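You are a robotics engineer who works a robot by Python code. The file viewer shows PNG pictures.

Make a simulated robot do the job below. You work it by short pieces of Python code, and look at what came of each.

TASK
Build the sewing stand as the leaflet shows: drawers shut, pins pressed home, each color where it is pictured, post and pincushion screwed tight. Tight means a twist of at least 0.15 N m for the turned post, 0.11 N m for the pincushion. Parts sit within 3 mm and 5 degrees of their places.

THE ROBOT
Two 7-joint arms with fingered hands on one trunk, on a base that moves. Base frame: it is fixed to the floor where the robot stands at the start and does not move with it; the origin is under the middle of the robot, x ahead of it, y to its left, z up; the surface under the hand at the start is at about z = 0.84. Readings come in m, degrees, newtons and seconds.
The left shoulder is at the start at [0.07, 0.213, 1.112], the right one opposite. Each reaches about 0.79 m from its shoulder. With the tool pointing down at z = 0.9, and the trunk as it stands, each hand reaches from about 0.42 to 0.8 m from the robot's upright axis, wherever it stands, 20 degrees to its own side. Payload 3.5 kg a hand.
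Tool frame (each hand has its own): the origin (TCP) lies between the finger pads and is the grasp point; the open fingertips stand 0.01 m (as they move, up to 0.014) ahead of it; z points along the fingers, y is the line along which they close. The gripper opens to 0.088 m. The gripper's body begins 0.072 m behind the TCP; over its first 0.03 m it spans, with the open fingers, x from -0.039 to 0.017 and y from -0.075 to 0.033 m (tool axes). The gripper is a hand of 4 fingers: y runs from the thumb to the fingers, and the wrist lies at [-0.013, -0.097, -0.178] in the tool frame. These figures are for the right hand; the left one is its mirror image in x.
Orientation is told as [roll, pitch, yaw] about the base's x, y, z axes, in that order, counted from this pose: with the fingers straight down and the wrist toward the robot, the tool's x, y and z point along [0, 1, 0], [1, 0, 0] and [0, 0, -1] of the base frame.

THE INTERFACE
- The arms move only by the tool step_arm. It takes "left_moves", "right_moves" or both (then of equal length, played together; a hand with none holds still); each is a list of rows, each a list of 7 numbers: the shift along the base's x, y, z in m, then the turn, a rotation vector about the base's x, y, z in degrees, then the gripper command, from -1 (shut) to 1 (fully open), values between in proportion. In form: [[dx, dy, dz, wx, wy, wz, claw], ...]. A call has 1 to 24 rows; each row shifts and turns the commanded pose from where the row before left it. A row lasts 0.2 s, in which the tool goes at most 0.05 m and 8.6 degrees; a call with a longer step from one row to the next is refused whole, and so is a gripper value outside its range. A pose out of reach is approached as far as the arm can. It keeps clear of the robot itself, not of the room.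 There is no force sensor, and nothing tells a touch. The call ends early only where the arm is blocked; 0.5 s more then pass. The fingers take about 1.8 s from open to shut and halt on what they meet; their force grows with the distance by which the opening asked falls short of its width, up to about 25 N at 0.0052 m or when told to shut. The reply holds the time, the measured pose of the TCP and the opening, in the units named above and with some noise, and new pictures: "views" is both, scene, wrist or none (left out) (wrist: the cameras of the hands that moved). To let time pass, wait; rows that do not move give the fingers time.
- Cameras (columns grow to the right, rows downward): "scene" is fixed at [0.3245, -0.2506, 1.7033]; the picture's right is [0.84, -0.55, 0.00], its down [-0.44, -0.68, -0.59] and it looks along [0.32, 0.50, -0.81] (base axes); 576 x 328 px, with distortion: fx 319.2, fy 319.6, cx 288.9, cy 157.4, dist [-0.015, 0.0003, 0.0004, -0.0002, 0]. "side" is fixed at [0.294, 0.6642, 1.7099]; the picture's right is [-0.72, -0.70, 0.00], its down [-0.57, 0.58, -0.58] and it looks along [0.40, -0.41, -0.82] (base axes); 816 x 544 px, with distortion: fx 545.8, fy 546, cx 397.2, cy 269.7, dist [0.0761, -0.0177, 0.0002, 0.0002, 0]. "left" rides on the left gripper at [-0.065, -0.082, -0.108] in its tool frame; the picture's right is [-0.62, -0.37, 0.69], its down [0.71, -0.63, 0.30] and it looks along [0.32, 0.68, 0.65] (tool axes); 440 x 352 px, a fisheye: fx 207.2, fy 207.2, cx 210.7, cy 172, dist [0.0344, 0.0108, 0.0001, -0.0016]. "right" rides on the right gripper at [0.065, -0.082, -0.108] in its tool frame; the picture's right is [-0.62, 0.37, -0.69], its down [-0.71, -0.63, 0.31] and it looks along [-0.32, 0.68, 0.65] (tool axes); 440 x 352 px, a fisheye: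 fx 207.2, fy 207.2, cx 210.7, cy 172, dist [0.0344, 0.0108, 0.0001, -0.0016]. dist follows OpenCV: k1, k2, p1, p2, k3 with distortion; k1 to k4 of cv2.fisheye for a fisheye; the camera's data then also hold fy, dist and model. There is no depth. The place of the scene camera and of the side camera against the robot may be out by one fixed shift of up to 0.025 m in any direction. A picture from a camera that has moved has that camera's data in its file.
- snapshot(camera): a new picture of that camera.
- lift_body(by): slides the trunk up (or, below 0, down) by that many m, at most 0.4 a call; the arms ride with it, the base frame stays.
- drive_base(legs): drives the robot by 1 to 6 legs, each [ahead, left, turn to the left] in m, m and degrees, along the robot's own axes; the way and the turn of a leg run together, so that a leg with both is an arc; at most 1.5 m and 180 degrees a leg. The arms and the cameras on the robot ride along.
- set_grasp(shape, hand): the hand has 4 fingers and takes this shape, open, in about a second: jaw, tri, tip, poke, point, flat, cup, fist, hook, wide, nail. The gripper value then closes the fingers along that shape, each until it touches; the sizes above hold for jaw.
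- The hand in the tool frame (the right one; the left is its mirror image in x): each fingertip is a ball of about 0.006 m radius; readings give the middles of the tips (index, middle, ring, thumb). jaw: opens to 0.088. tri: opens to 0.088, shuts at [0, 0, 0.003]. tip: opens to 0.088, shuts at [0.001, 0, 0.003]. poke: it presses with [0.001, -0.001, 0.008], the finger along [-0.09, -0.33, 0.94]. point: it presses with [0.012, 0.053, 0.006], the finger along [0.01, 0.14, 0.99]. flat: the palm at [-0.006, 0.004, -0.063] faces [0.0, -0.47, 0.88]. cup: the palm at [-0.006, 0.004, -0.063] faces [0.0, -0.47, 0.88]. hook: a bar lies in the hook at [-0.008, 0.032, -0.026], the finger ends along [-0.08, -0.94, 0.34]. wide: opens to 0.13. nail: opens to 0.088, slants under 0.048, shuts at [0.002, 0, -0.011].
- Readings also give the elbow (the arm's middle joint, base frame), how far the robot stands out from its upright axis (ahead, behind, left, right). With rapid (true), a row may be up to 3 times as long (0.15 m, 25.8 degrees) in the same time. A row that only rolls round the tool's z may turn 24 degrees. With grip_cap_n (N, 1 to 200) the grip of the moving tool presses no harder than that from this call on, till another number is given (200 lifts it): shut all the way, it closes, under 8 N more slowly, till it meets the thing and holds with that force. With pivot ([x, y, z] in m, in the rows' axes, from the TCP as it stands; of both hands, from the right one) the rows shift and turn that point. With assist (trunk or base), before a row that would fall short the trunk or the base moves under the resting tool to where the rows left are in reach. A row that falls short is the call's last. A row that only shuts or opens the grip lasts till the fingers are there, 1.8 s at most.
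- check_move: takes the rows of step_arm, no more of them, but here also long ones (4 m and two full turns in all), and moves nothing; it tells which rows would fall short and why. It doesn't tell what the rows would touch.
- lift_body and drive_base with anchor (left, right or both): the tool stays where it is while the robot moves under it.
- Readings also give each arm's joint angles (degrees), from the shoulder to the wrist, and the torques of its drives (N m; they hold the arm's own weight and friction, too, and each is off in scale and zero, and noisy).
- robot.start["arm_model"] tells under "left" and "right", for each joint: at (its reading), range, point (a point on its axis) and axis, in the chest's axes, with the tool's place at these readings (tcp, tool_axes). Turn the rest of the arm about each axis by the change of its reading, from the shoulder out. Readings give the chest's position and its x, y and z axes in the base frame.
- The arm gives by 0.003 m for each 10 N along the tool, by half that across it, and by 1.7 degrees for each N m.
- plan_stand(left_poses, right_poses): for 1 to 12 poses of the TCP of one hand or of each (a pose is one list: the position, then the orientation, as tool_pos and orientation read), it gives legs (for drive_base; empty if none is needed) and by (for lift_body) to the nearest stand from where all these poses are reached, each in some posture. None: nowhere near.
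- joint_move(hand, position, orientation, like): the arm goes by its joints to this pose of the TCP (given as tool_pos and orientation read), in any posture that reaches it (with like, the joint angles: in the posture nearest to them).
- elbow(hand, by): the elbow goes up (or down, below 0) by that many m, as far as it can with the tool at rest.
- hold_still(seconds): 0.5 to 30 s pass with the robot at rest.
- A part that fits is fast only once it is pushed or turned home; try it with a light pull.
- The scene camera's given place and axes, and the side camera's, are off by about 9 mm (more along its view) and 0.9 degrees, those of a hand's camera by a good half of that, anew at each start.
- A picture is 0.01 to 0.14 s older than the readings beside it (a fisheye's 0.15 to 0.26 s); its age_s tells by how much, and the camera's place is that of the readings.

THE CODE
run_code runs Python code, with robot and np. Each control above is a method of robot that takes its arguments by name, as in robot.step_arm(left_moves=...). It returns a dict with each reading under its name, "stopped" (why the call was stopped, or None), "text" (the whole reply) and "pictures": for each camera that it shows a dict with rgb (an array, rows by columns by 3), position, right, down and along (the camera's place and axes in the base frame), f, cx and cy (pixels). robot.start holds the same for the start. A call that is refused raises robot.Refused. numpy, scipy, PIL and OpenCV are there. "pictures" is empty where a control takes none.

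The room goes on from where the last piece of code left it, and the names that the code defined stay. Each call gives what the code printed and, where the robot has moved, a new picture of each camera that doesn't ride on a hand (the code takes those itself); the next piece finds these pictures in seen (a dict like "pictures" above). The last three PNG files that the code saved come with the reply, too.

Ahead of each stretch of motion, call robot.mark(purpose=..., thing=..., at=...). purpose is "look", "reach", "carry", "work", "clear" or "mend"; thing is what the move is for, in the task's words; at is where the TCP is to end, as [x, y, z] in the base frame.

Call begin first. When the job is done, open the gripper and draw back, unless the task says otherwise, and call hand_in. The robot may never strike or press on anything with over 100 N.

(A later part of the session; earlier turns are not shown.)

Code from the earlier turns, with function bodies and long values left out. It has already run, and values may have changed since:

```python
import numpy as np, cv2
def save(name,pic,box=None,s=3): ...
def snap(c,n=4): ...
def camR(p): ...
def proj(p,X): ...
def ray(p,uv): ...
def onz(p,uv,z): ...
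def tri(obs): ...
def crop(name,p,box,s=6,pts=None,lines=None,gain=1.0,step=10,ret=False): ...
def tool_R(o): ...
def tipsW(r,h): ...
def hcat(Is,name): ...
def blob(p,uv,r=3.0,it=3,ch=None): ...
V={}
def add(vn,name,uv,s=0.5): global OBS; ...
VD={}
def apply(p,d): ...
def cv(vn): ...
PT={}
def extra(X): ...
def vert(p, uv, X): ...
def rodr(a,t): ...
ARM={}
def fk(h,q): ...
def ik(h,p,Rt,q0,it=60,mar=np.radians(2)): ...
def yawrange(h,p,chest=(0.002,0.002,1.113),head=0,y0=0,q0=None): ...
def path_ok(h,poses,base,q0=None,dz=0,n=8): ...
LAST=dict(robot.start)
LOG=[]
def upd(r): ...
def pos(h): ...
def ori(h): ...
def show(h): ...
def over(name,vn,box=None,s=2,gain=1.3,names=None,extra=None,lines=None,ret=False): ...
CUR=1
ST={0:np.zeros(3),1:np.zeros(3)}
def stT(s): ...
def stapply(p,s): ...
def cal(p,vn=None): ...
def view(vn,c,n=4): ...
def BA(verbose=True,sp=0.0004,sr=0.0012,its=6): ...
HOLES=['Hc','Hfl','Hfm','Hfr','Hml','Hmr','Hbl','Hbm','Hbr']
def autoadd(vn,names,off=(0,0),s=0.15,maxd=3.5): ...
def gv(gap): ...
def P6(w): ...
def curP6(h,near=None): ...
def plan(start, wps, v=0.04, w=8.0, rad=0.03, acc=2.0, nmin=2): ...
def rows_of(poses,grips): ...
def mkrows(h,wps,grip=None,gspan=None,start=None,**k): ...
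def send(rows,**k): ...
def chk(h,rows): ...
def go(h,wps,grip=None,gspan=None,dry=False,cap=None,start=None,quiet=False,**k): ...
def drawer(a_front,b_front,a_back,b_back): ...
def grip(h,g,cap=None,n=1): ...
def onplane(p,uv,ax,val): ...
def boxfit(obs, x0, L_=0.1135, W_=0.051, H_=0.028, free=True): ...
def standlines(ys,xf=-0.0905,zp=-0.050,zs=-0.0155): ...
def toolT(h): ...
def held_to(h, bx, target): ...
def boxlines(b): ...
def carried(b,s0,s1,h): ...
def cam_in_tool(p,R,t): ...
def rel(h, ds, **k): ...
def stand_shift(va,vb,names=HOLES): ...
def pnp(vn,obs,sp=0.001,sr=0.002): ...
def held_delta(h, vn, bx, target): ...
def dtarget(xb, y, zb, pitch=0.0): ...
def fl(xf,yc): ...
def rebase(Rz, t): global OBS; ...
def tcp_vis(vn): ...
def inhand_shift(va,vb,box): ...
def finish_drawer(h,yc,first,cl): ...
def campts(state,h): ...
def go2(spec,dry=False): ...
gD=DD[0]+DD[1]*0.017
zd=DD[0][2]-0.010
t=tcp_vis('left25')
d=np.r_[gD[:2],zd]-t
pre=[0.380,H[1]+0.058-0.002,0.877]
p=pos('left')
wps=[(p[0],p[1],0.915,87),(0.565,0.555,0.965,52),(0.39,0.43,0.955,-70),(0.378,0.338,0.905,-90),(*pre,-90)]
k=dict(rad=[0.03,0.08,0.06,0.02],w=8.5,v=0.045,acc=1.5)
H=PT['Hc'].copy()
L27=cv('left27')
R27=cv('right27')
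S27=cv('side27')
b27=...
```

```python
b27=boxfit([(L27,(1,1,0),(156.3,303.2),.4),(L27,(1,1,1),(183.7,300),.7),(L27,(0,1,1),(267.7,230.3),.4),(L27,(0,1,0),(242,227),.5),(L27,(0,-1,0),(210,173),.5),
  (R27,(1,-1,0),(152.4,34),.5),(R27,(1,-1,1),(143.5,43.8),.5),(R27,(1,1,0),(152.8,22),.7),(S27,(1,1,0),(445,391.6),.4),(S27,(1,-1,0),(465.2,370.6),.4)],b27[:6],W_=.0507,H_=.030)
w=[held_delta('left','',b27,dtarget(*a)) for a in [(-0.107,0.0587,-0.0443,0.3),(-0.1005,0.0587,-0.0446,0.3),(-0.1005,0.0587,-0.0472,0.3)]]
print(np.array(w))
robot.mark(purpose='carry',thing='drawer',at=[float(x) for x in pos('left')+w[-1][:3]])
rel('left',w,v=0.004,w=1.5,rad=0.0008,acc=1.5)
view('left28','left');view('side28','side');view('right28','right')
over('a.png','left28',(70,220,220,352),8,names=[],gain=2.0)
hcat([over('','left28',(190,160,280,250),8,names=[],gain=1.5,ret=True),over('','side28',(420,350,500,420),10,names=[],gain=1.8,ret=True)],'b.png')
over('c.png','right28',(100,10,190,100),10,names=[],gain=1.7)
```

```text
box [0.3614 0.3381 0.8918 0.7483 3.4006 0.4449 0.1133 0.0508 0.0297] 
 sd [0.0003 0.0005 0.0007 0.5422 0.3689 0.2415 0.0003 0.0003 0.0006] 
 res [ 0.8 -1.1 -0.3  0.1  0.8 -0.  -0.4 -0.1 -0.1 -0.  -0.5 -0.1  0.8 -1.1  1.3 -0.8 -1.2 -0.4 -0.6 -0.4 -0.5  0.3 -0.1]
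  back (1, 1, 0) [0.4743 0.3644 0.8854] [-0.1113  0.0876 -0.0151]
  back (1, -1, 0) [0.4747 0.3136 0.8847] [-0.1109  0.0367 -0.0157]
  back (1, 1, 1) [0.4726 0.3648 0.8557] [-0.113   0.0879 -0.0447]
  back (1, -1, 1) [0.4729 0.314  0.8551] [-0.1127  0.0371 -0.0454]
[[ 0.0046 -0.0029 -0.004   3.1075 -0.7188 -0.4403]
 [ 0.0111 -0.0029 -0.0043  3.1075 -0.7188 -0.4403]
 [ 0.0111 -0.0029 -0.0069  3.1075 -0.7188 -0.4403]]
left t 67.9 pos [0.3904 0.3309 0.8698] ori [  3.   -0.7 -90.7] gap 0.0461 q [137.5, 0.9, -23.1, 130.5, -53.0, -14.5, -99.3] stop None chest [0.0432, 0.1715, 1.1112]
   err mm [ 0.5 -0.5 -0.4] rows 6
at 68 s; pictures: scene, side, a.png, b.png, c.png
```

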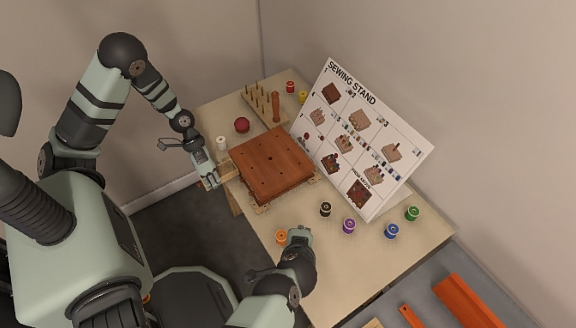

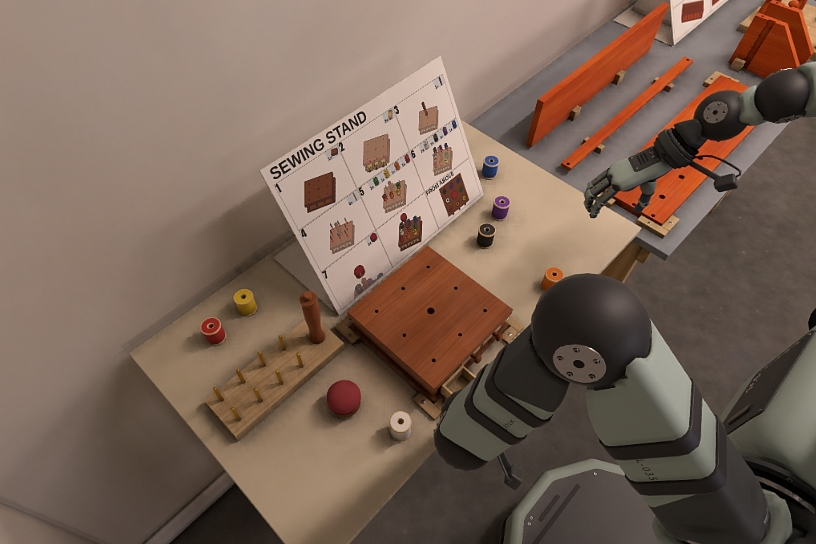

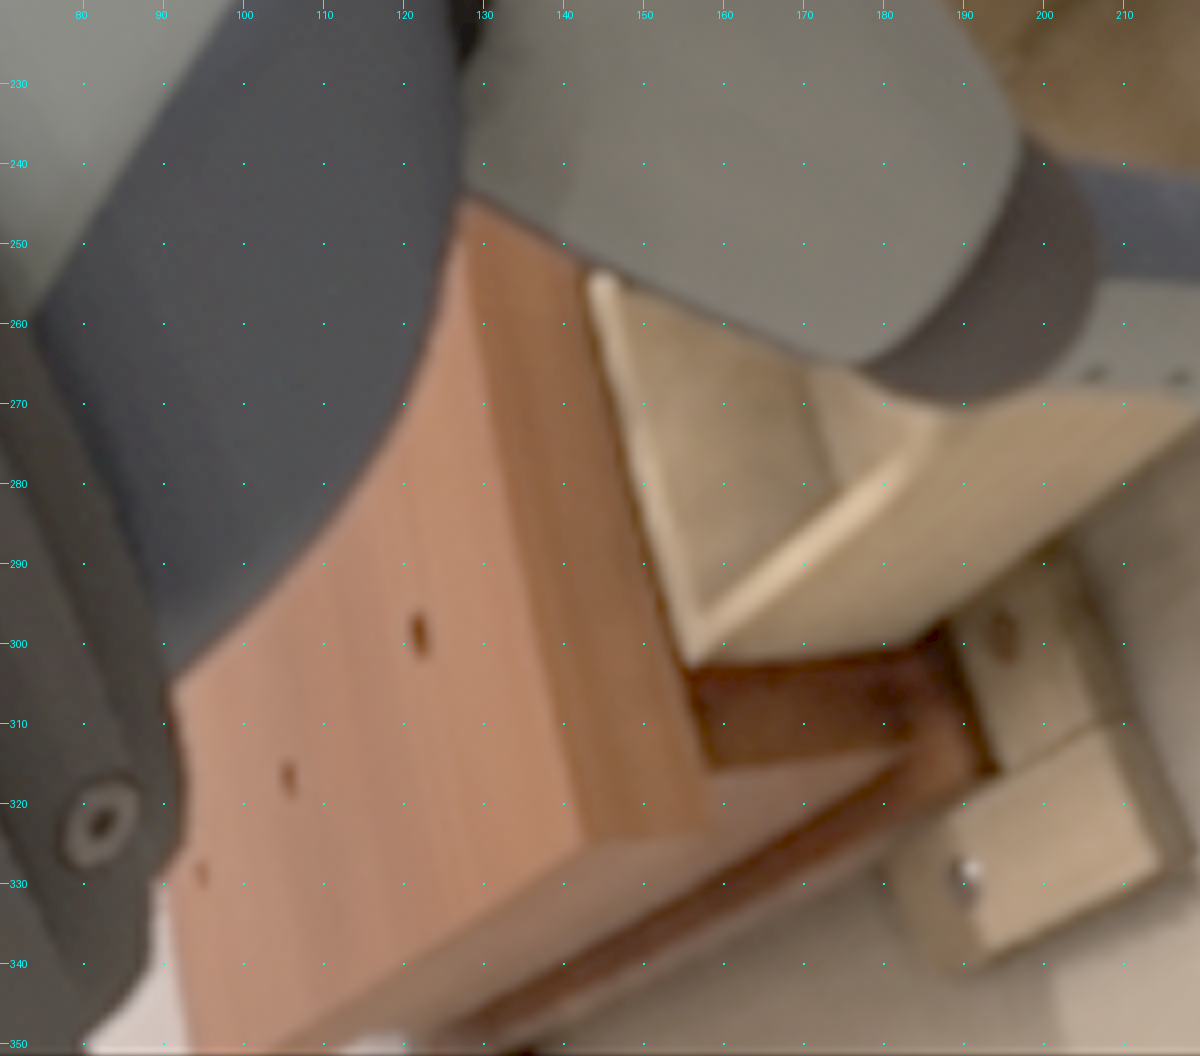

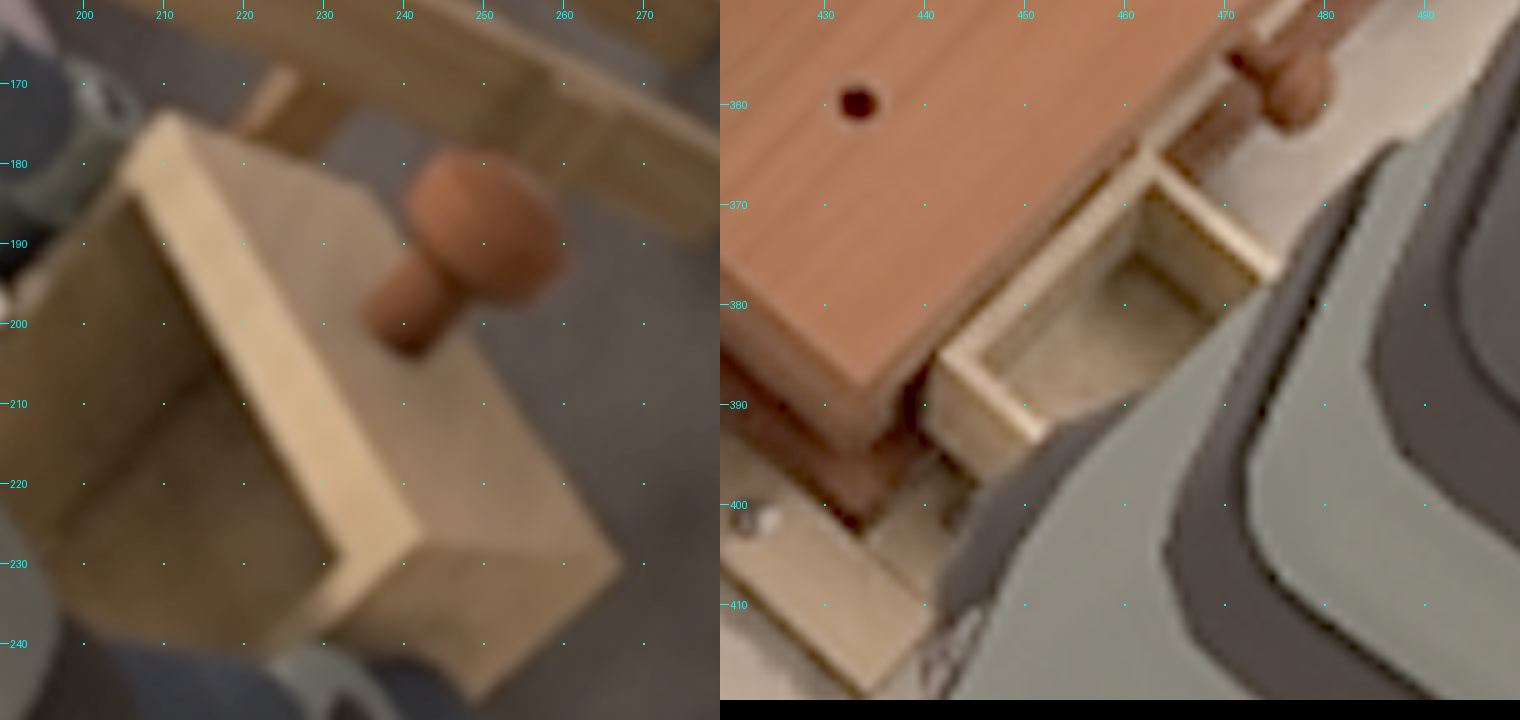

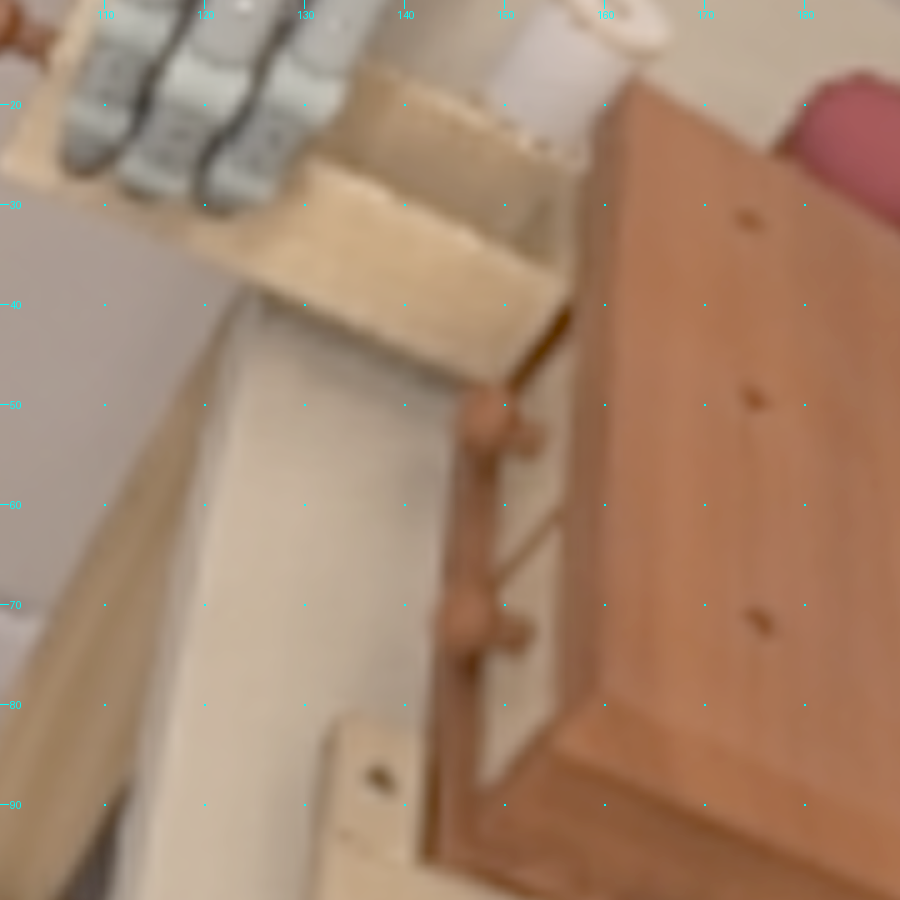

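```python
L28=pnp('left28',[(PT['Hfl'],blob(V['left28'],(122,299),3.5,ch=0),.15),(PT['Hml'],blob(V['left28'],(105.7,316.8),3,ch=0),.2),(PT['Hbl'],(94.7,328.8),.3),(PT['Cfl'],(142.7,325),.6)])
S28=cv('side28');VD['right28']=VD['right27'];V['right28'].update({k:V['right27'][k] for k in('position','right','down','along')});R28=cv('right28')
b28=boxfit([(L28,(1,1,0),(155.4,303),.4),(L28,(1,1,1),(182.8,300.2),.8),(L28,(0,1,1),(267.5,230.3),.4),(L28,(0,1,0),(242.5,227),.5),(L28,(0,-1,0),(210.3,173),.5),
  (R28,(1,-1,0),(157,38.6),.6),(R28,(0,-1,1),(99.5,26.3),.8),(S28,(1,1,0),(441,385),.4),(S28,(1,-1,0),(461.8,364),.6)],b27[:6],W_=.0507,H_=.030)
for xf in(-0.094,-0.0955): print(xf,[ (onplane(L28,uv,0,H[0]+xf)-H).round(4).tolist() for uv in[(183,313),(158.5,316)]])
print([ (onplane(L28,uv,0,H[0]-0.098)-H).round(4).tolist() for uv in[(158.7,323.3),(156.7,312)]])
```

```text
pnp left28 [-0.36 -0.03  0.09] [-0.02 -0.02  0.01] res [ 0.2  0.2 -0.1  0.  -0.2  0.1 -0.6 -0.9]
box [ 0.373   0.3342  0.8815 -0.4255 -0.9559  0.0397  0.1135  0.0509  0.0299] 
 sd [0.0003 0.0005 0.0006 0.6012 0.3578 0.233  0.0003 0.0003 0.0006] 
 res [ 0.1 -0.6 -0.8 -0.3  0.4  0.1 -0.1 -0.3 -0.4  0.4 -0.8 -0.7 -0.2 -0.1 -0.7 -0.  -0.8  0.3 -0.1  0.5 -0.1]
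  back (1, 1, 0) [0.4864 0.3597 0.8832] [-0.0992  0.0829 -0.0173]
  back (1, -1, 0) [0.4864 0.3088 0.8836] [-0.0992  0.032  -0.0169]
  back (1, 1, 1) [0.4869 0.3595 0.8533] [-0.0987  0.0826 -0.0472]
  back (1, -1, 1) [0.4869 0.3086 0.8537] [-0.0987  0.0317 -0.0468]
-0.094 [[-0.094, 0.0947, -0.0464], [-0.094, 0.0941, -0.0195]]
-0.0955 [[-0.0955, 0.0951, -0.0453], [-0.0955, 0.0945, -0.0187]]
[[-0.098, 0.1017, -0.0154], [-0.098, 0.0913, -0.0166]]
at 68 s; pictures: none, as the robot has not moved
```

```python
w=[held_delta('left','',b28,dtarget(*a)) for a in [(-0.0992,0.0588,-0.0472,0.0),(-0.096,0.0588,-0.0472,0.0),(-0.089,0.0588,-0.0472,0.0)]]
print(np.array(w))
robot.mark(purpose='work',thing='drawer',at=[0.447,0.333,0.871])
rel('left',w,v=0.002,w=0.8,rad=0.0005,acc=1)
view('left29','left');view('side29','side')
hcat([over('','left29',(90,150,290,350),4,names=[],gain=1.7,ret=True),over('','side29',(420,350,500,420),10,names=[],gain=1.7,ret=True)],'a.png')
print(inhand_shift('left28','left29',(205,180,245,228)))
```

```text
[[-0.0003  0.0015  0.0015 -0.9613  0.4132 -0.0279]
 [ 0.0029  0.0015  0.0015 -0.9613  0.4132 -0.0279]
 [ 0.0099  0.0015  0.0015 -0.9613  0.4132 -0.0279]]
left t 69.7 pos [0.4011 0.3313 0.8719] ori [  2.1  -0.1 -90.7] gap 0.0456 q [137.4, 0.8, -22.4, 127.7, -52.8, -16.3, -96.3] stop None chest [0.0433, 0.1715, 1.1112]
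   err mm [ 0.8 -1.1  0.6] rows 8
(array([ 0.05, -0.  ]), 0.999)
at 70 s; pictures: scene, side, a.png
```

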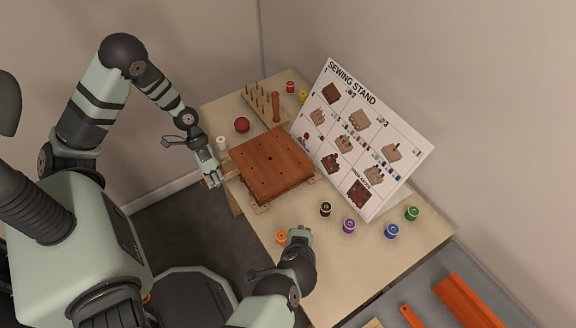

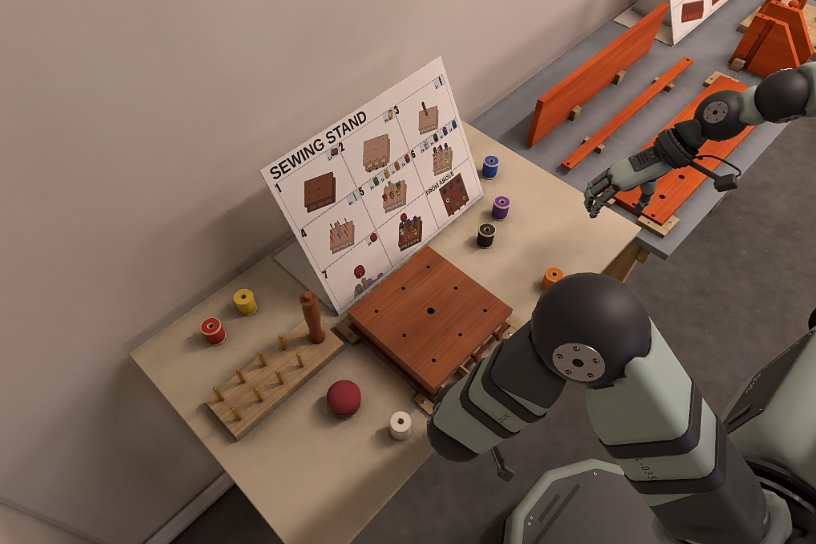

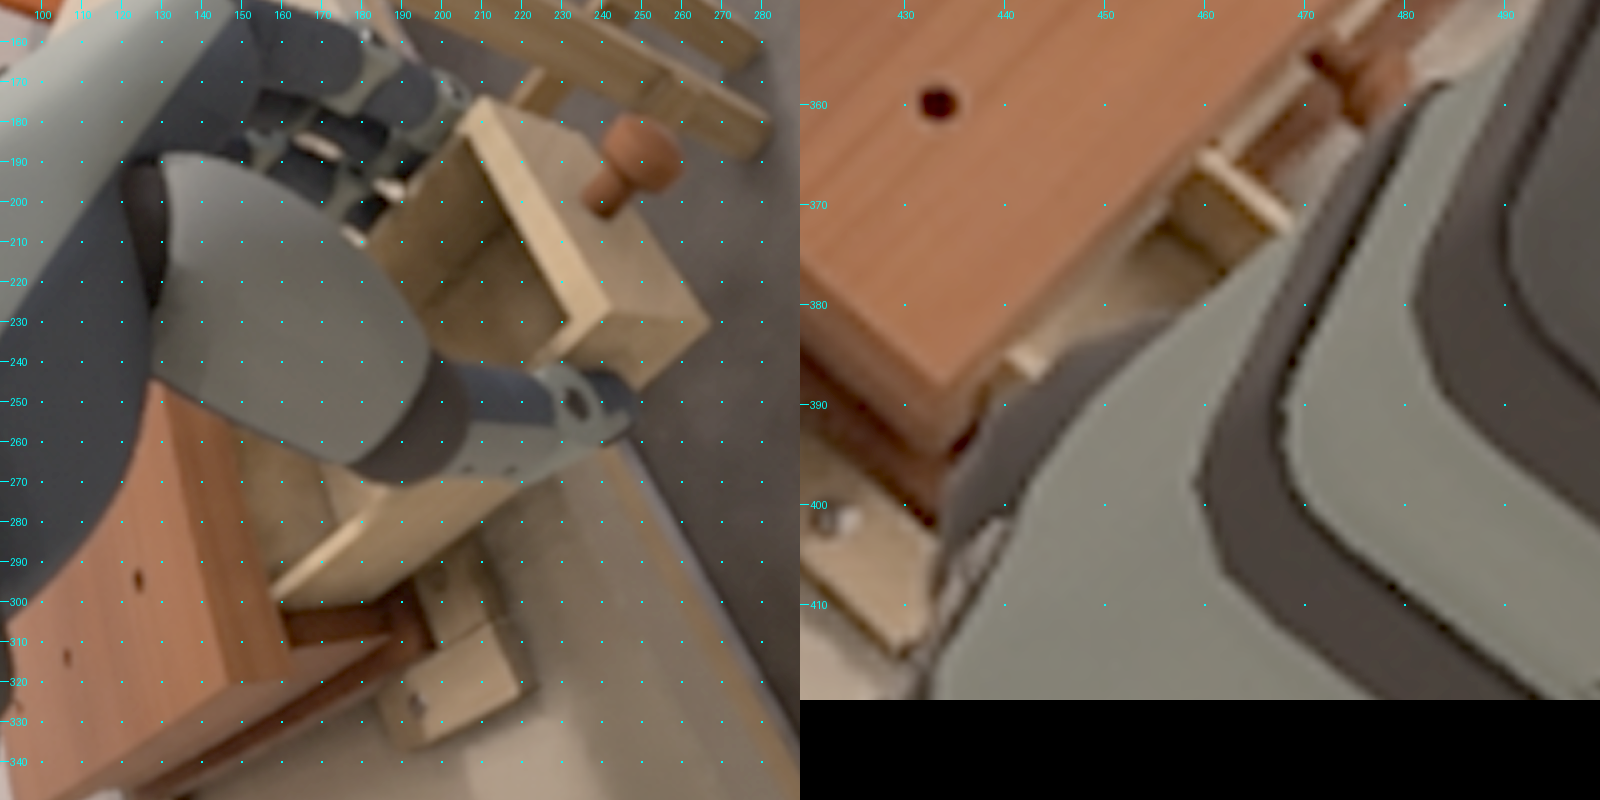

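```python
finish_drawer('left',0.0587,0.047,'side30')
view('right30','right');view('scene30','scene')
hcat([over('','right30',(90,0,190,100),8,names=[],extra=tipsW(LAST,'left'),gain=1.7,ret=True),over('','scene30',(180,140,260,220),10,names=[],extra=tipsW(LAST,'left'),gain=1.7,ret=True)],'a.png')
```

```text
left t 71.0 pos [0.4499 0.3325 0.8716] ori [  2.1  -0.1 -90.7] gap 0.0456 q [134.2, 2.3, -19.5, 115.9, -52.6, -20.4, -88.6] stop None chest [0.0435, 0.1715, 1.1112]
   err mm [ 1.8  1.2 -0.3] rows 5
left t 72.4 pos [0.4495 0.3325 0.8718] ori [  2.1  -0.1 -90.7] gap 0.0676 q [134.3, 2.3, -19.5, 116.0, -52.6, -20.3, -88.6] stop None chest [0.0433, 0.1715, 1.1112]
   tips [[-0.0057, 0.0379, 0.0035], [0.0085, 0.0385, 0.0034], [0.0229, 0.0386, 0.0003], [-0.0001, -0.0394, 0.0027]]
left t 74.1 pos [0.3701 0.3738 0.8642] ori [  8.1  -0.3 -90.5] gap 0.0676 q [137.9, 7.6, -31.6, 136.1, -52.7, -13.5, -115.2] stop None chest [0.043, 0.1715, 1.1112]
   err mm [-1.4 -0.6 -0. ] rows 6
ring [-0.1931  0.0582 -0.0331]
at 74 s; pictures: scene, side, a.png
```

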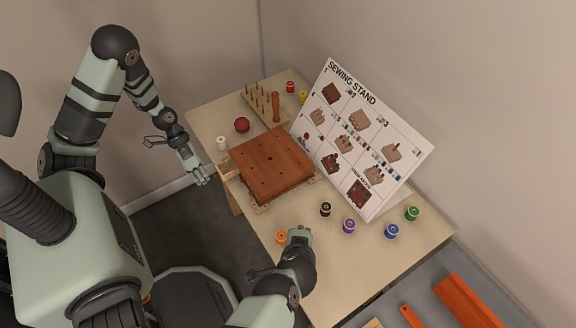

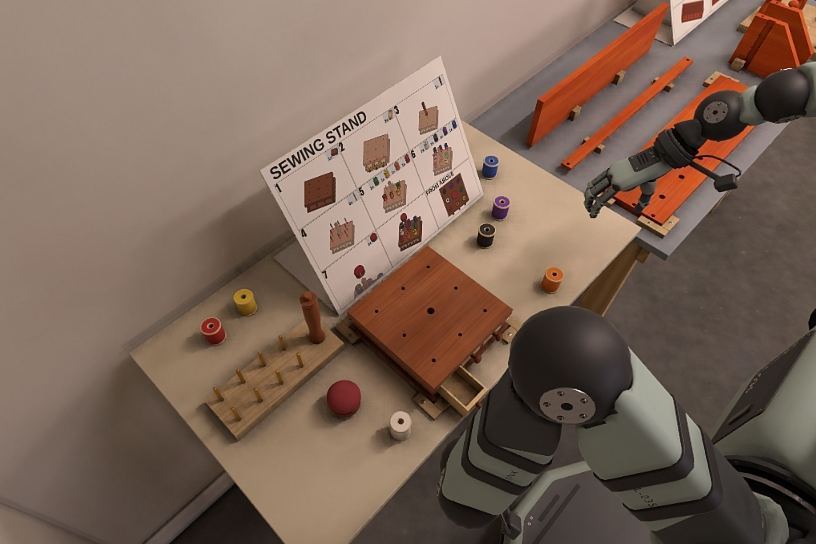

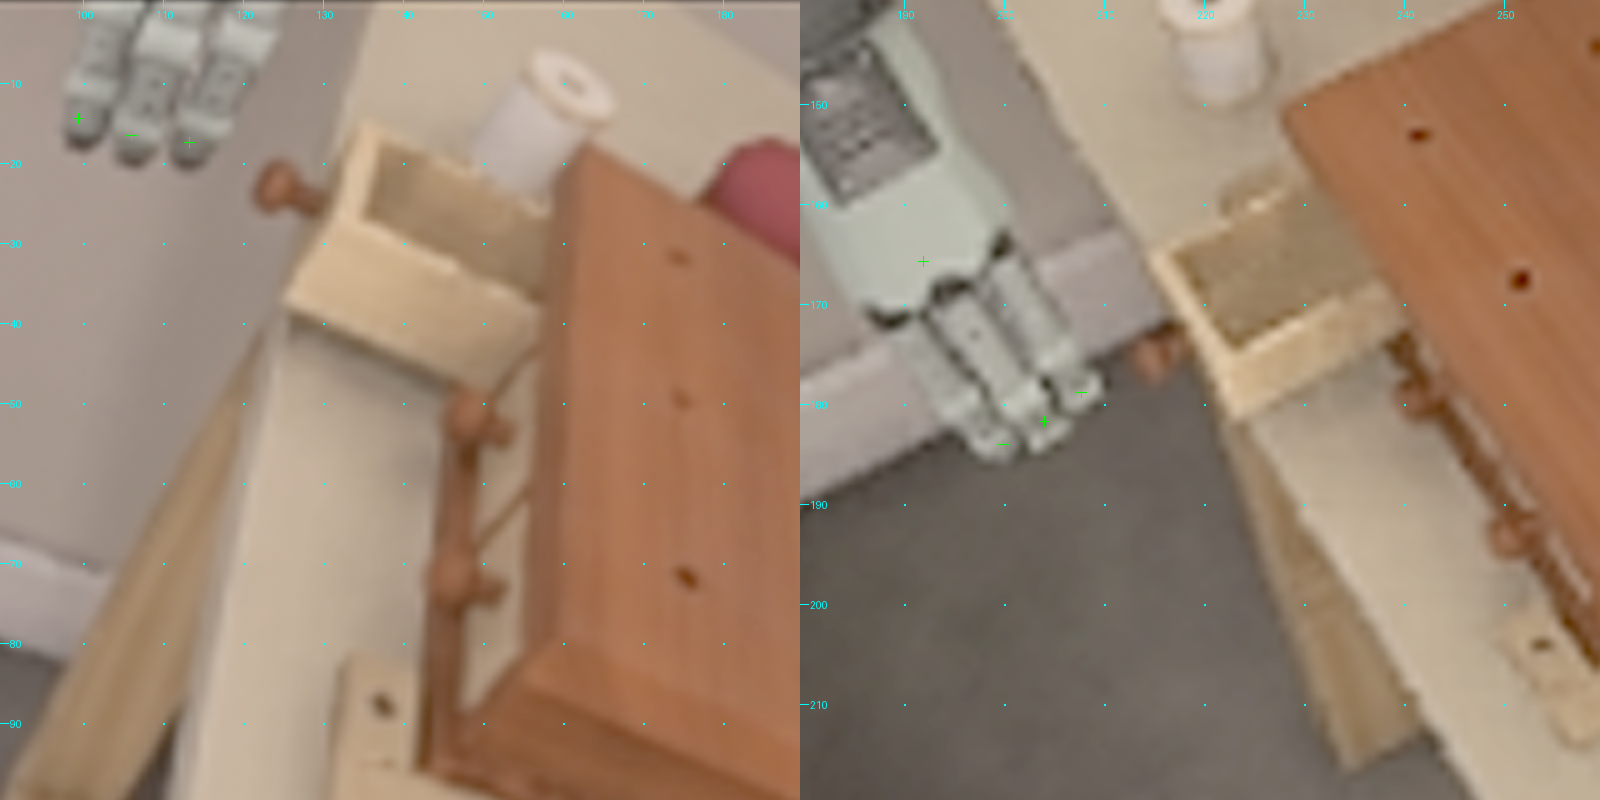

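```python
dx=-0.1148-(tipsW(LAST,'left')[2][0]-H[0])
robot.mark(purpose='work',thing='drawer',at=[float(pos('left')[0]+dx),0.374,0.864])
rel('left',[(dx,0,0)],v=0.014,acc=3)
view('right31','right');view('side31','side');view('left31','left')
print(LAST['left_fingertips'],[l['left_joint torques'] for l in LOG[-2:]])
hcat([over('','right31',(110,0,190,100),8,names=[],gain=1.7,ret=True),over('','side31',(420,330,500,420),9,names=[],gain=1.7,ret=True)],'a.png')
# the post, from the views so far
hcat([over('','right2',(285,70,340,120),10,names=['Pt'],gain=1.5,ret=True),over('','right25',(205,15,265,65),10,names=['Pt'],gain=1.5,ret=True),over('','right1',(65,40,120,100),10,names=['Pt'],gain=1.5,ret=True)],'b.png')
hcat([over('','side27',(290,280,340,350),12,names=['Pt'],gain=1.5,ret=True),over('','left0',(205,110,260,160),12,names=['Pt'],gain=1.5,ret=True)],'c.png')
```

```text
left t 76.1 pos [0.4476 0.3747 0.8638] ori [  7.8  -0.3 -90.5] gap 0.0676 q [134.2, 8.1, -24.5, 118.2, -52.4, -18.5, -100.2] stop None chest [0.0428, 0.1717, 1.1112]
   err mm [-0.8  0.9 -0.4] rows 9
[[-0.0057, 0.0379, 0.0035], [0.0085, 0.0385, 0.0034], [0.0216, 0.0392, -0.0001], [-0.0001, -0.0394, 0.0027]] [[9.39, -2.84, -0.01, -0.39, -0.68, -0.12, 0.1], [10.96, -2.64, -0.01, -2.34, -0.75, 0.5, 0.02]]
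at 76 s; pictures: scene, side, a.png, b.png, c.png
```

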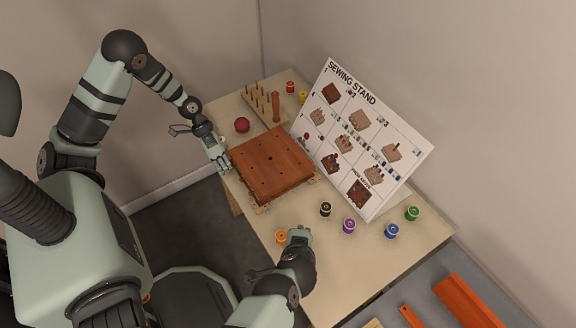

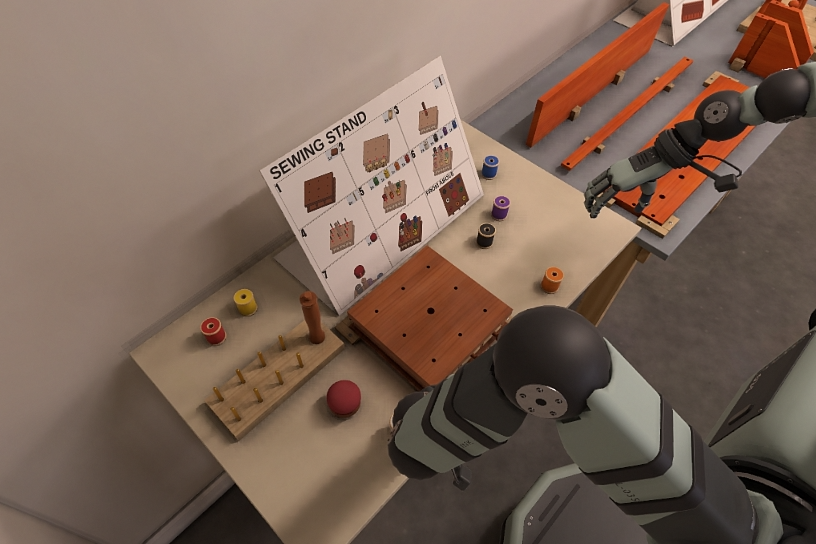

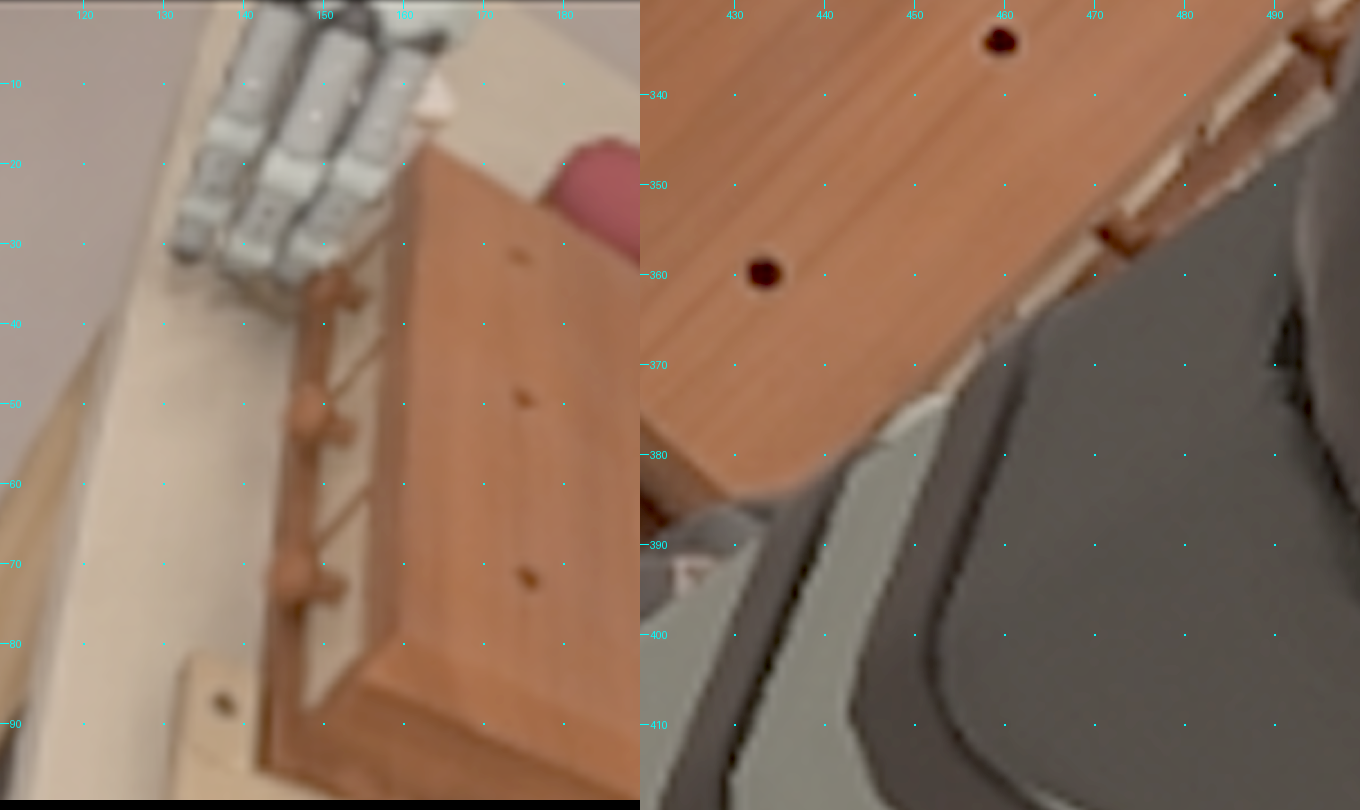

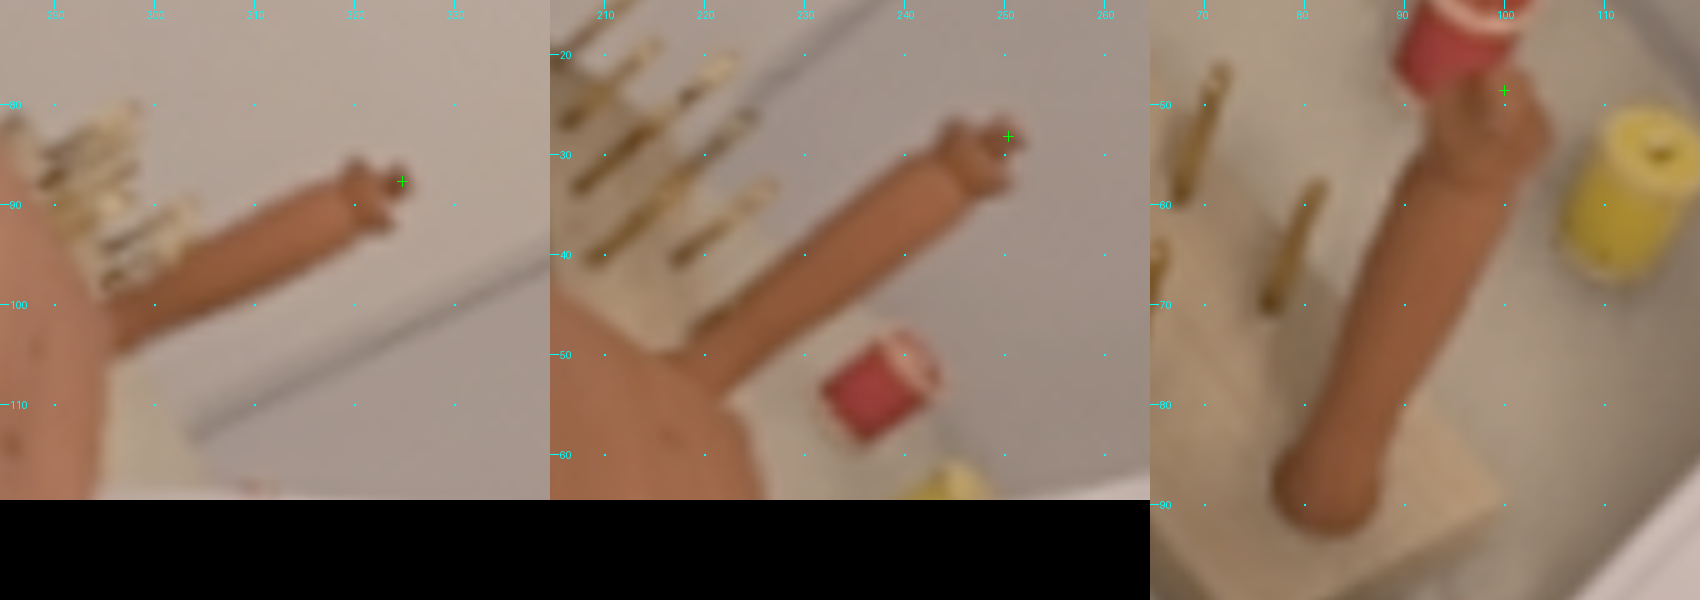

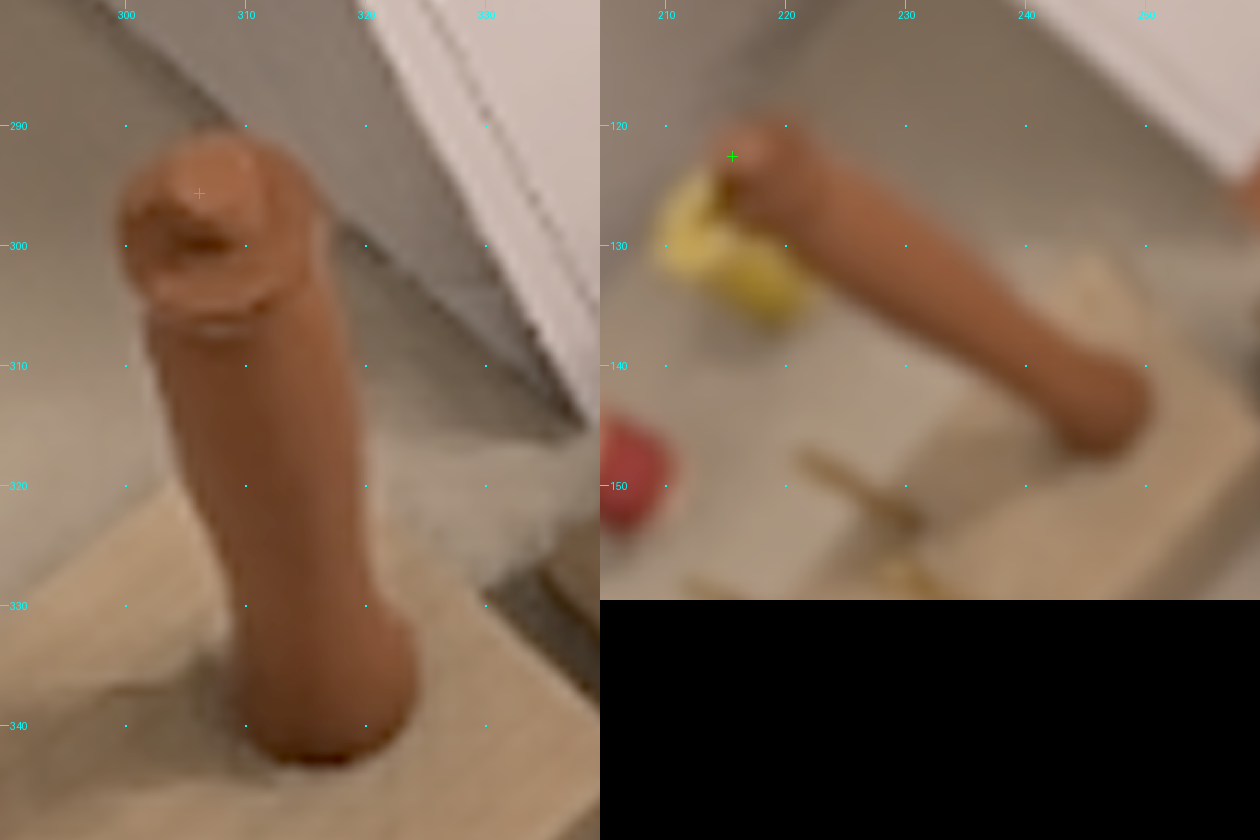

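```python
def marg(h,q):
    m=ARM[h];q=np.radians(q);return np.degrees(np.minimum(q-m['lo'],m['hi']-q)).round().astype(int)
for base in [(0.04,0.17),(0.08,0.24),(0.11,0.24),(0.08,0.30),(0.11,0.30),(0.11,0.36)]:
    ch=(base[0]+.002,base[1]+.002,1.112)
    a=yawrange('left',(0.5856,0.2768,1.005),ch,y0=-50)
    print(base,'screw',a[0] if a else None,'cush',(yawrange('left',(0.5856,0.2768,1.045),ch,y0=-50) or [None])[0],end=' ')
    for nm,p in [('pin1',(0.728,0.616,0.9)),('pin4',(0.728,0.49,0.9)),('Hfr',(0.52,0.211,0.94)),('Hbr',(0.652,0.211,0.94)),('Hfl',(0.52,0.343,0.94)),('yel',(0.853,0.479,0.87)),('red',(0.845,0.553,0.87))]:
        a=yawrange('left',p,ch,y0=0);print(nm,a[0] if a else None,end=' ')
    print()
def ring(c,r,z,n=20): return [np.array([c[0]+r*np.cos(a),c[1]+r*np.sin(a),z]) for a in np.linspace(0,2*np.pi,n)]
X,e=tri([(cv('side27'),(316.6,336)),(cv('left0'),(246,143.3)),(cv('right1'),(82.4,88))]);print('foot',X,e,PT['Pt'])
pc=np.array([0.7052,0.4365])
Ls=[ring(pc,r,z) for r,z in[(0.014,0.863),(0.0095,0.89),(0.0122,0.95),(0.0125,0.985),(0.0058,0.996)]]
hcat([over('','right2',(285,70,340,120),10,names=[],lines=Ls,gain=1.5,ret=True),over('','right25',(205,15,265,65),10,names=[],lines=Ls,gain=1.5,ret=True),over('','side27',(290,280,340,350),10,names=[],lines=Ls,gain=1.5,ret=True)],'b.png')
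```

```text
(0.04, 0.17) screw [-160, 70] cush [-150, 70] pin1 [-10, 70] pin4 [-40, 80] Hfr [-240, 70] Hbr [-100, 40] Hfl [-220, 220] yel None red None 
(0.08, 0.24) screw [-190, 60] cush [-170, 50] pin1 [-50, 100] pin4 [-80, 100] Hfr [-210, 40] Hbr [-120, 30] Hfl [-210, 120] yel None red None 
(0.11, 0.24) screw [-240, 60] cush [-240, 60] pin1 [-70, 120] pin4 [-100, 120] Hfr [-220, 40] Hbr [-140, 30] Hfl [-200, 200] yel [-10, 30] red [-10, 40] 
(0.08, 0.3) screw [-170, 40] cush [-160, 40] pin1 [-70, 100] pin4 [-80, 90] Hfr [-180, 20] Hbr [-110, 10] Hfl [-220, 70] yel None red None 
(0.11, 0.3) screw [-200, 40] cush [-180, 40] pin1 [-80, 120] pin4 [-100, 80] Hfr [-190, 10] Hbr [-120, 10] Hfl [-200, 80] yel [-20, 30] red [-20, 40] 
(0.11, 0.36) screw [-170, 20] cush [-160, 20] pin1 [-90, 120] pin4 [-100, 60] Hfr None Hbr None Hfl [-220, 50] yel [-20, 10] red [-30, 40] 
foot [0.7042 0.4367 0.8668] [array([-0.1, -0.3]), array([0.1, 0.1]), array([-0.1, -0.1])] [0.7058 0.4376 0.9943]
at 76 s; pictures: b.png
```

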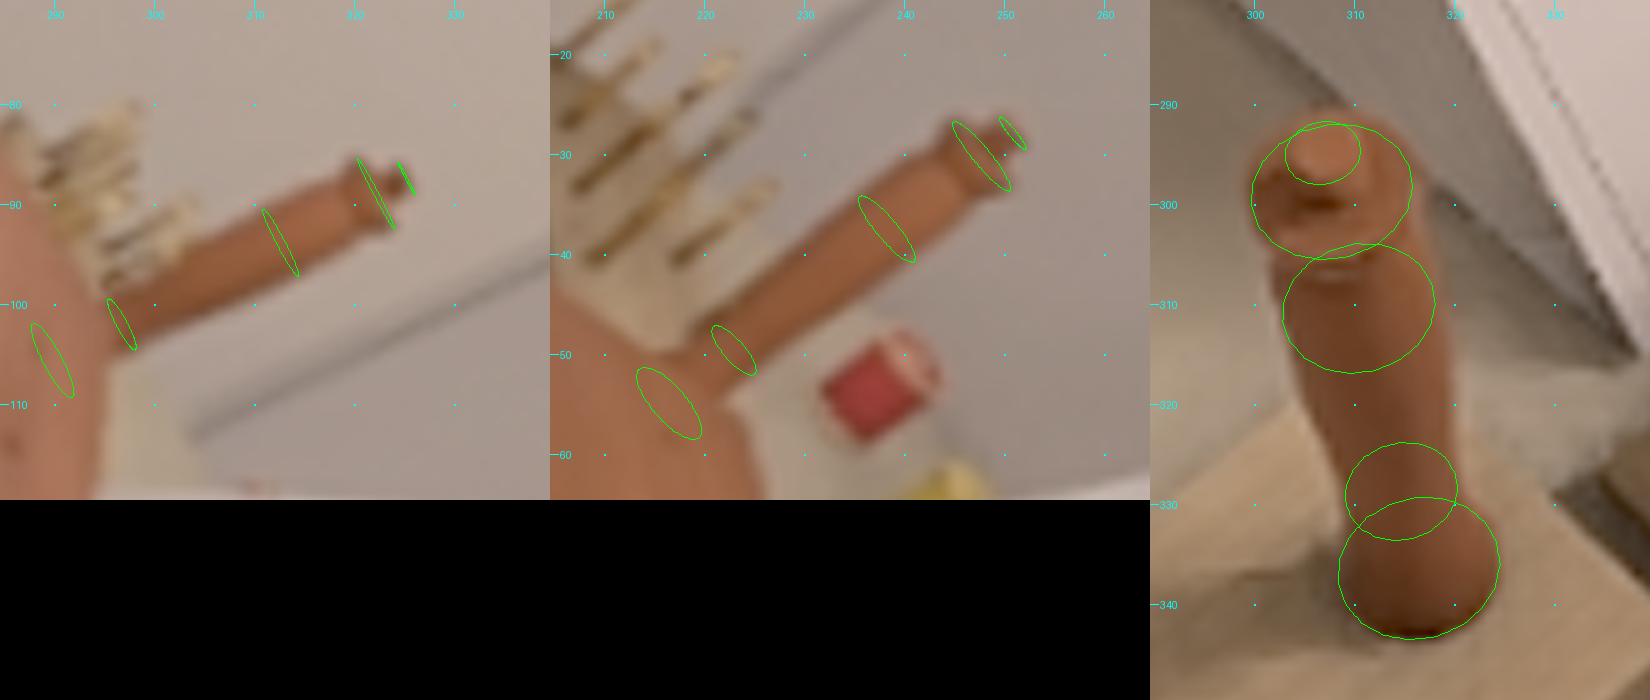

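```python
pc=np.array([0.705,0.437]);YP=35
wps=[(0.42,0.378,0.875,8,0,-90),(0.45,0.39,1.0,0,0,-55),(pc[0]-0.07,pc[1]-0.07,1.045,0,0,YP)]
go('left',wps,dry=True,rad=[0.03,0.08])
for r_ in path_ok('left',wps,(0.04,0.17),q0=LAST['left_joint angles']): print(r_)
print(onz(cv('side27'),(592,460),0.2),onz(cv('side27'),(592,460),0.3),onz(cv('scene27'),(240,300),0.2))
```

```text
19 every row is in reach
left fingertips at the last pose, as now bent (base frame): [[0.669, 0.383, 1.041], [0.662, 0.396, 1.041], [0.655, 0.406, 1.045], [0.602, 0.343, 1.042]]
(np.float64(0.0), [137, 8, -27, 125, -52, -18, -104])
(np.float64(0.0), [159, 0, -33, 125, -53, -21, -58])
(np.float64(0.0), [149, -19, -6, 90, 7, -31, 39])
[ 0.2205 -0.0245  0.2   ] [0.2251 0.0216 0.3   ] [0.3075 0.1369 0.2   ]
at 76 s; pictures: scene, side
```

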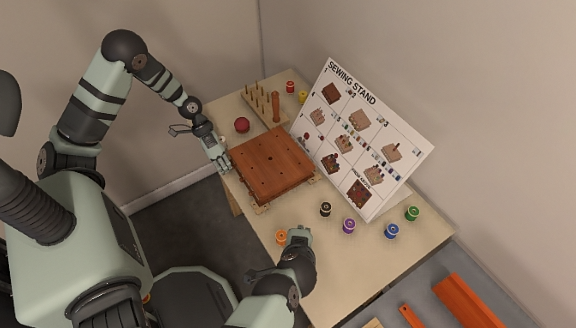

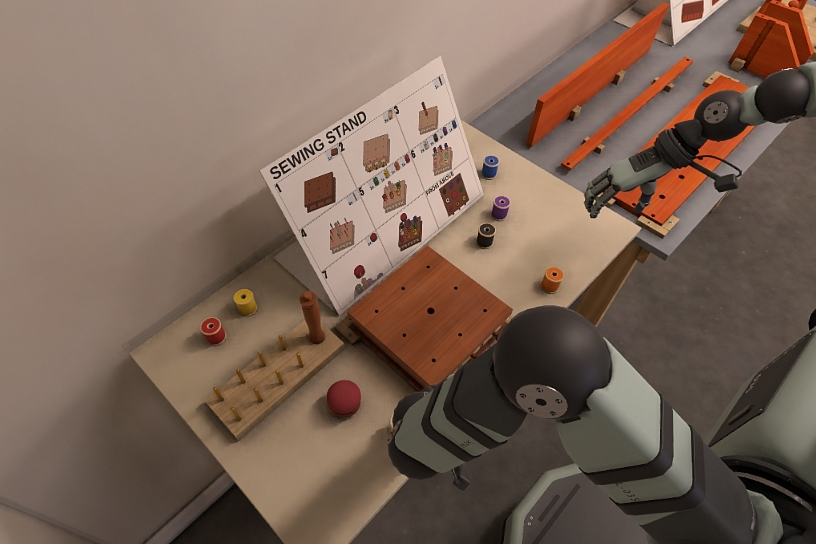

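```python
robot.mark(purpose='reach',thing='turned post',at=[0.705,0.437,0.963])
go('left',wps,grip=gv(0.05),gspan=(1,2.8),rad=[0.03,0.08])
view('left32','left');view('side32','side')
def drive(legs):
    global CUR
    r=upd(robot.drive_base(legs=legs));print(r['robot x, y, heading'],r['stopped'])
    k=max(ST)+1
    ST[k]=np.zeros(3);ST[CUR]=np.zeros(3);CUR=k
    for h in('left','right'): show(h)
drive([[0.07,0.07,0]])
view('left33','left');view('side33','side');view('right33','right')
over('a.png','left32',s=3);over('b.png','left33',s=3);over('c.png','right33',s=3)
```

```text
left t 80.4 pos [0.6338 0.3647 1.0445] ori [ 0.3  0.4 34.6] gap 0.0502 q [150.0, -12.8, 2.2, 90.5, 17.9, -30.4, 32.4] stop None chest [0.0426, 0.1699, 1.1103]
   err mm [-1.2 -2.3 -0.5] rows 19
[0.1115, 0.2429, -0.1] None
left t 82.2 pos [0.7038 0.4348 1.0467] ori [ 0.3  0.1 35. ] gap 0.0502 q [149.9, -13.2, 2.2, 90.5, 18.2, -30.4, 32.8] stop None chest [0.1128, 0.2399, 1.1121]
right t 82.2 pos [0.5315 0.0207 0.9996] ori [-0.2 -0.1 50.1] gap 0.0654 q [169.7, 45.6, 9.4, 126.6, 17.1, -21.9, -67.8] stop None chest [0.1128, 0.2399, 1.1121]
at 82 s; pictures: scene, side, a.png, b.png, c.png
```

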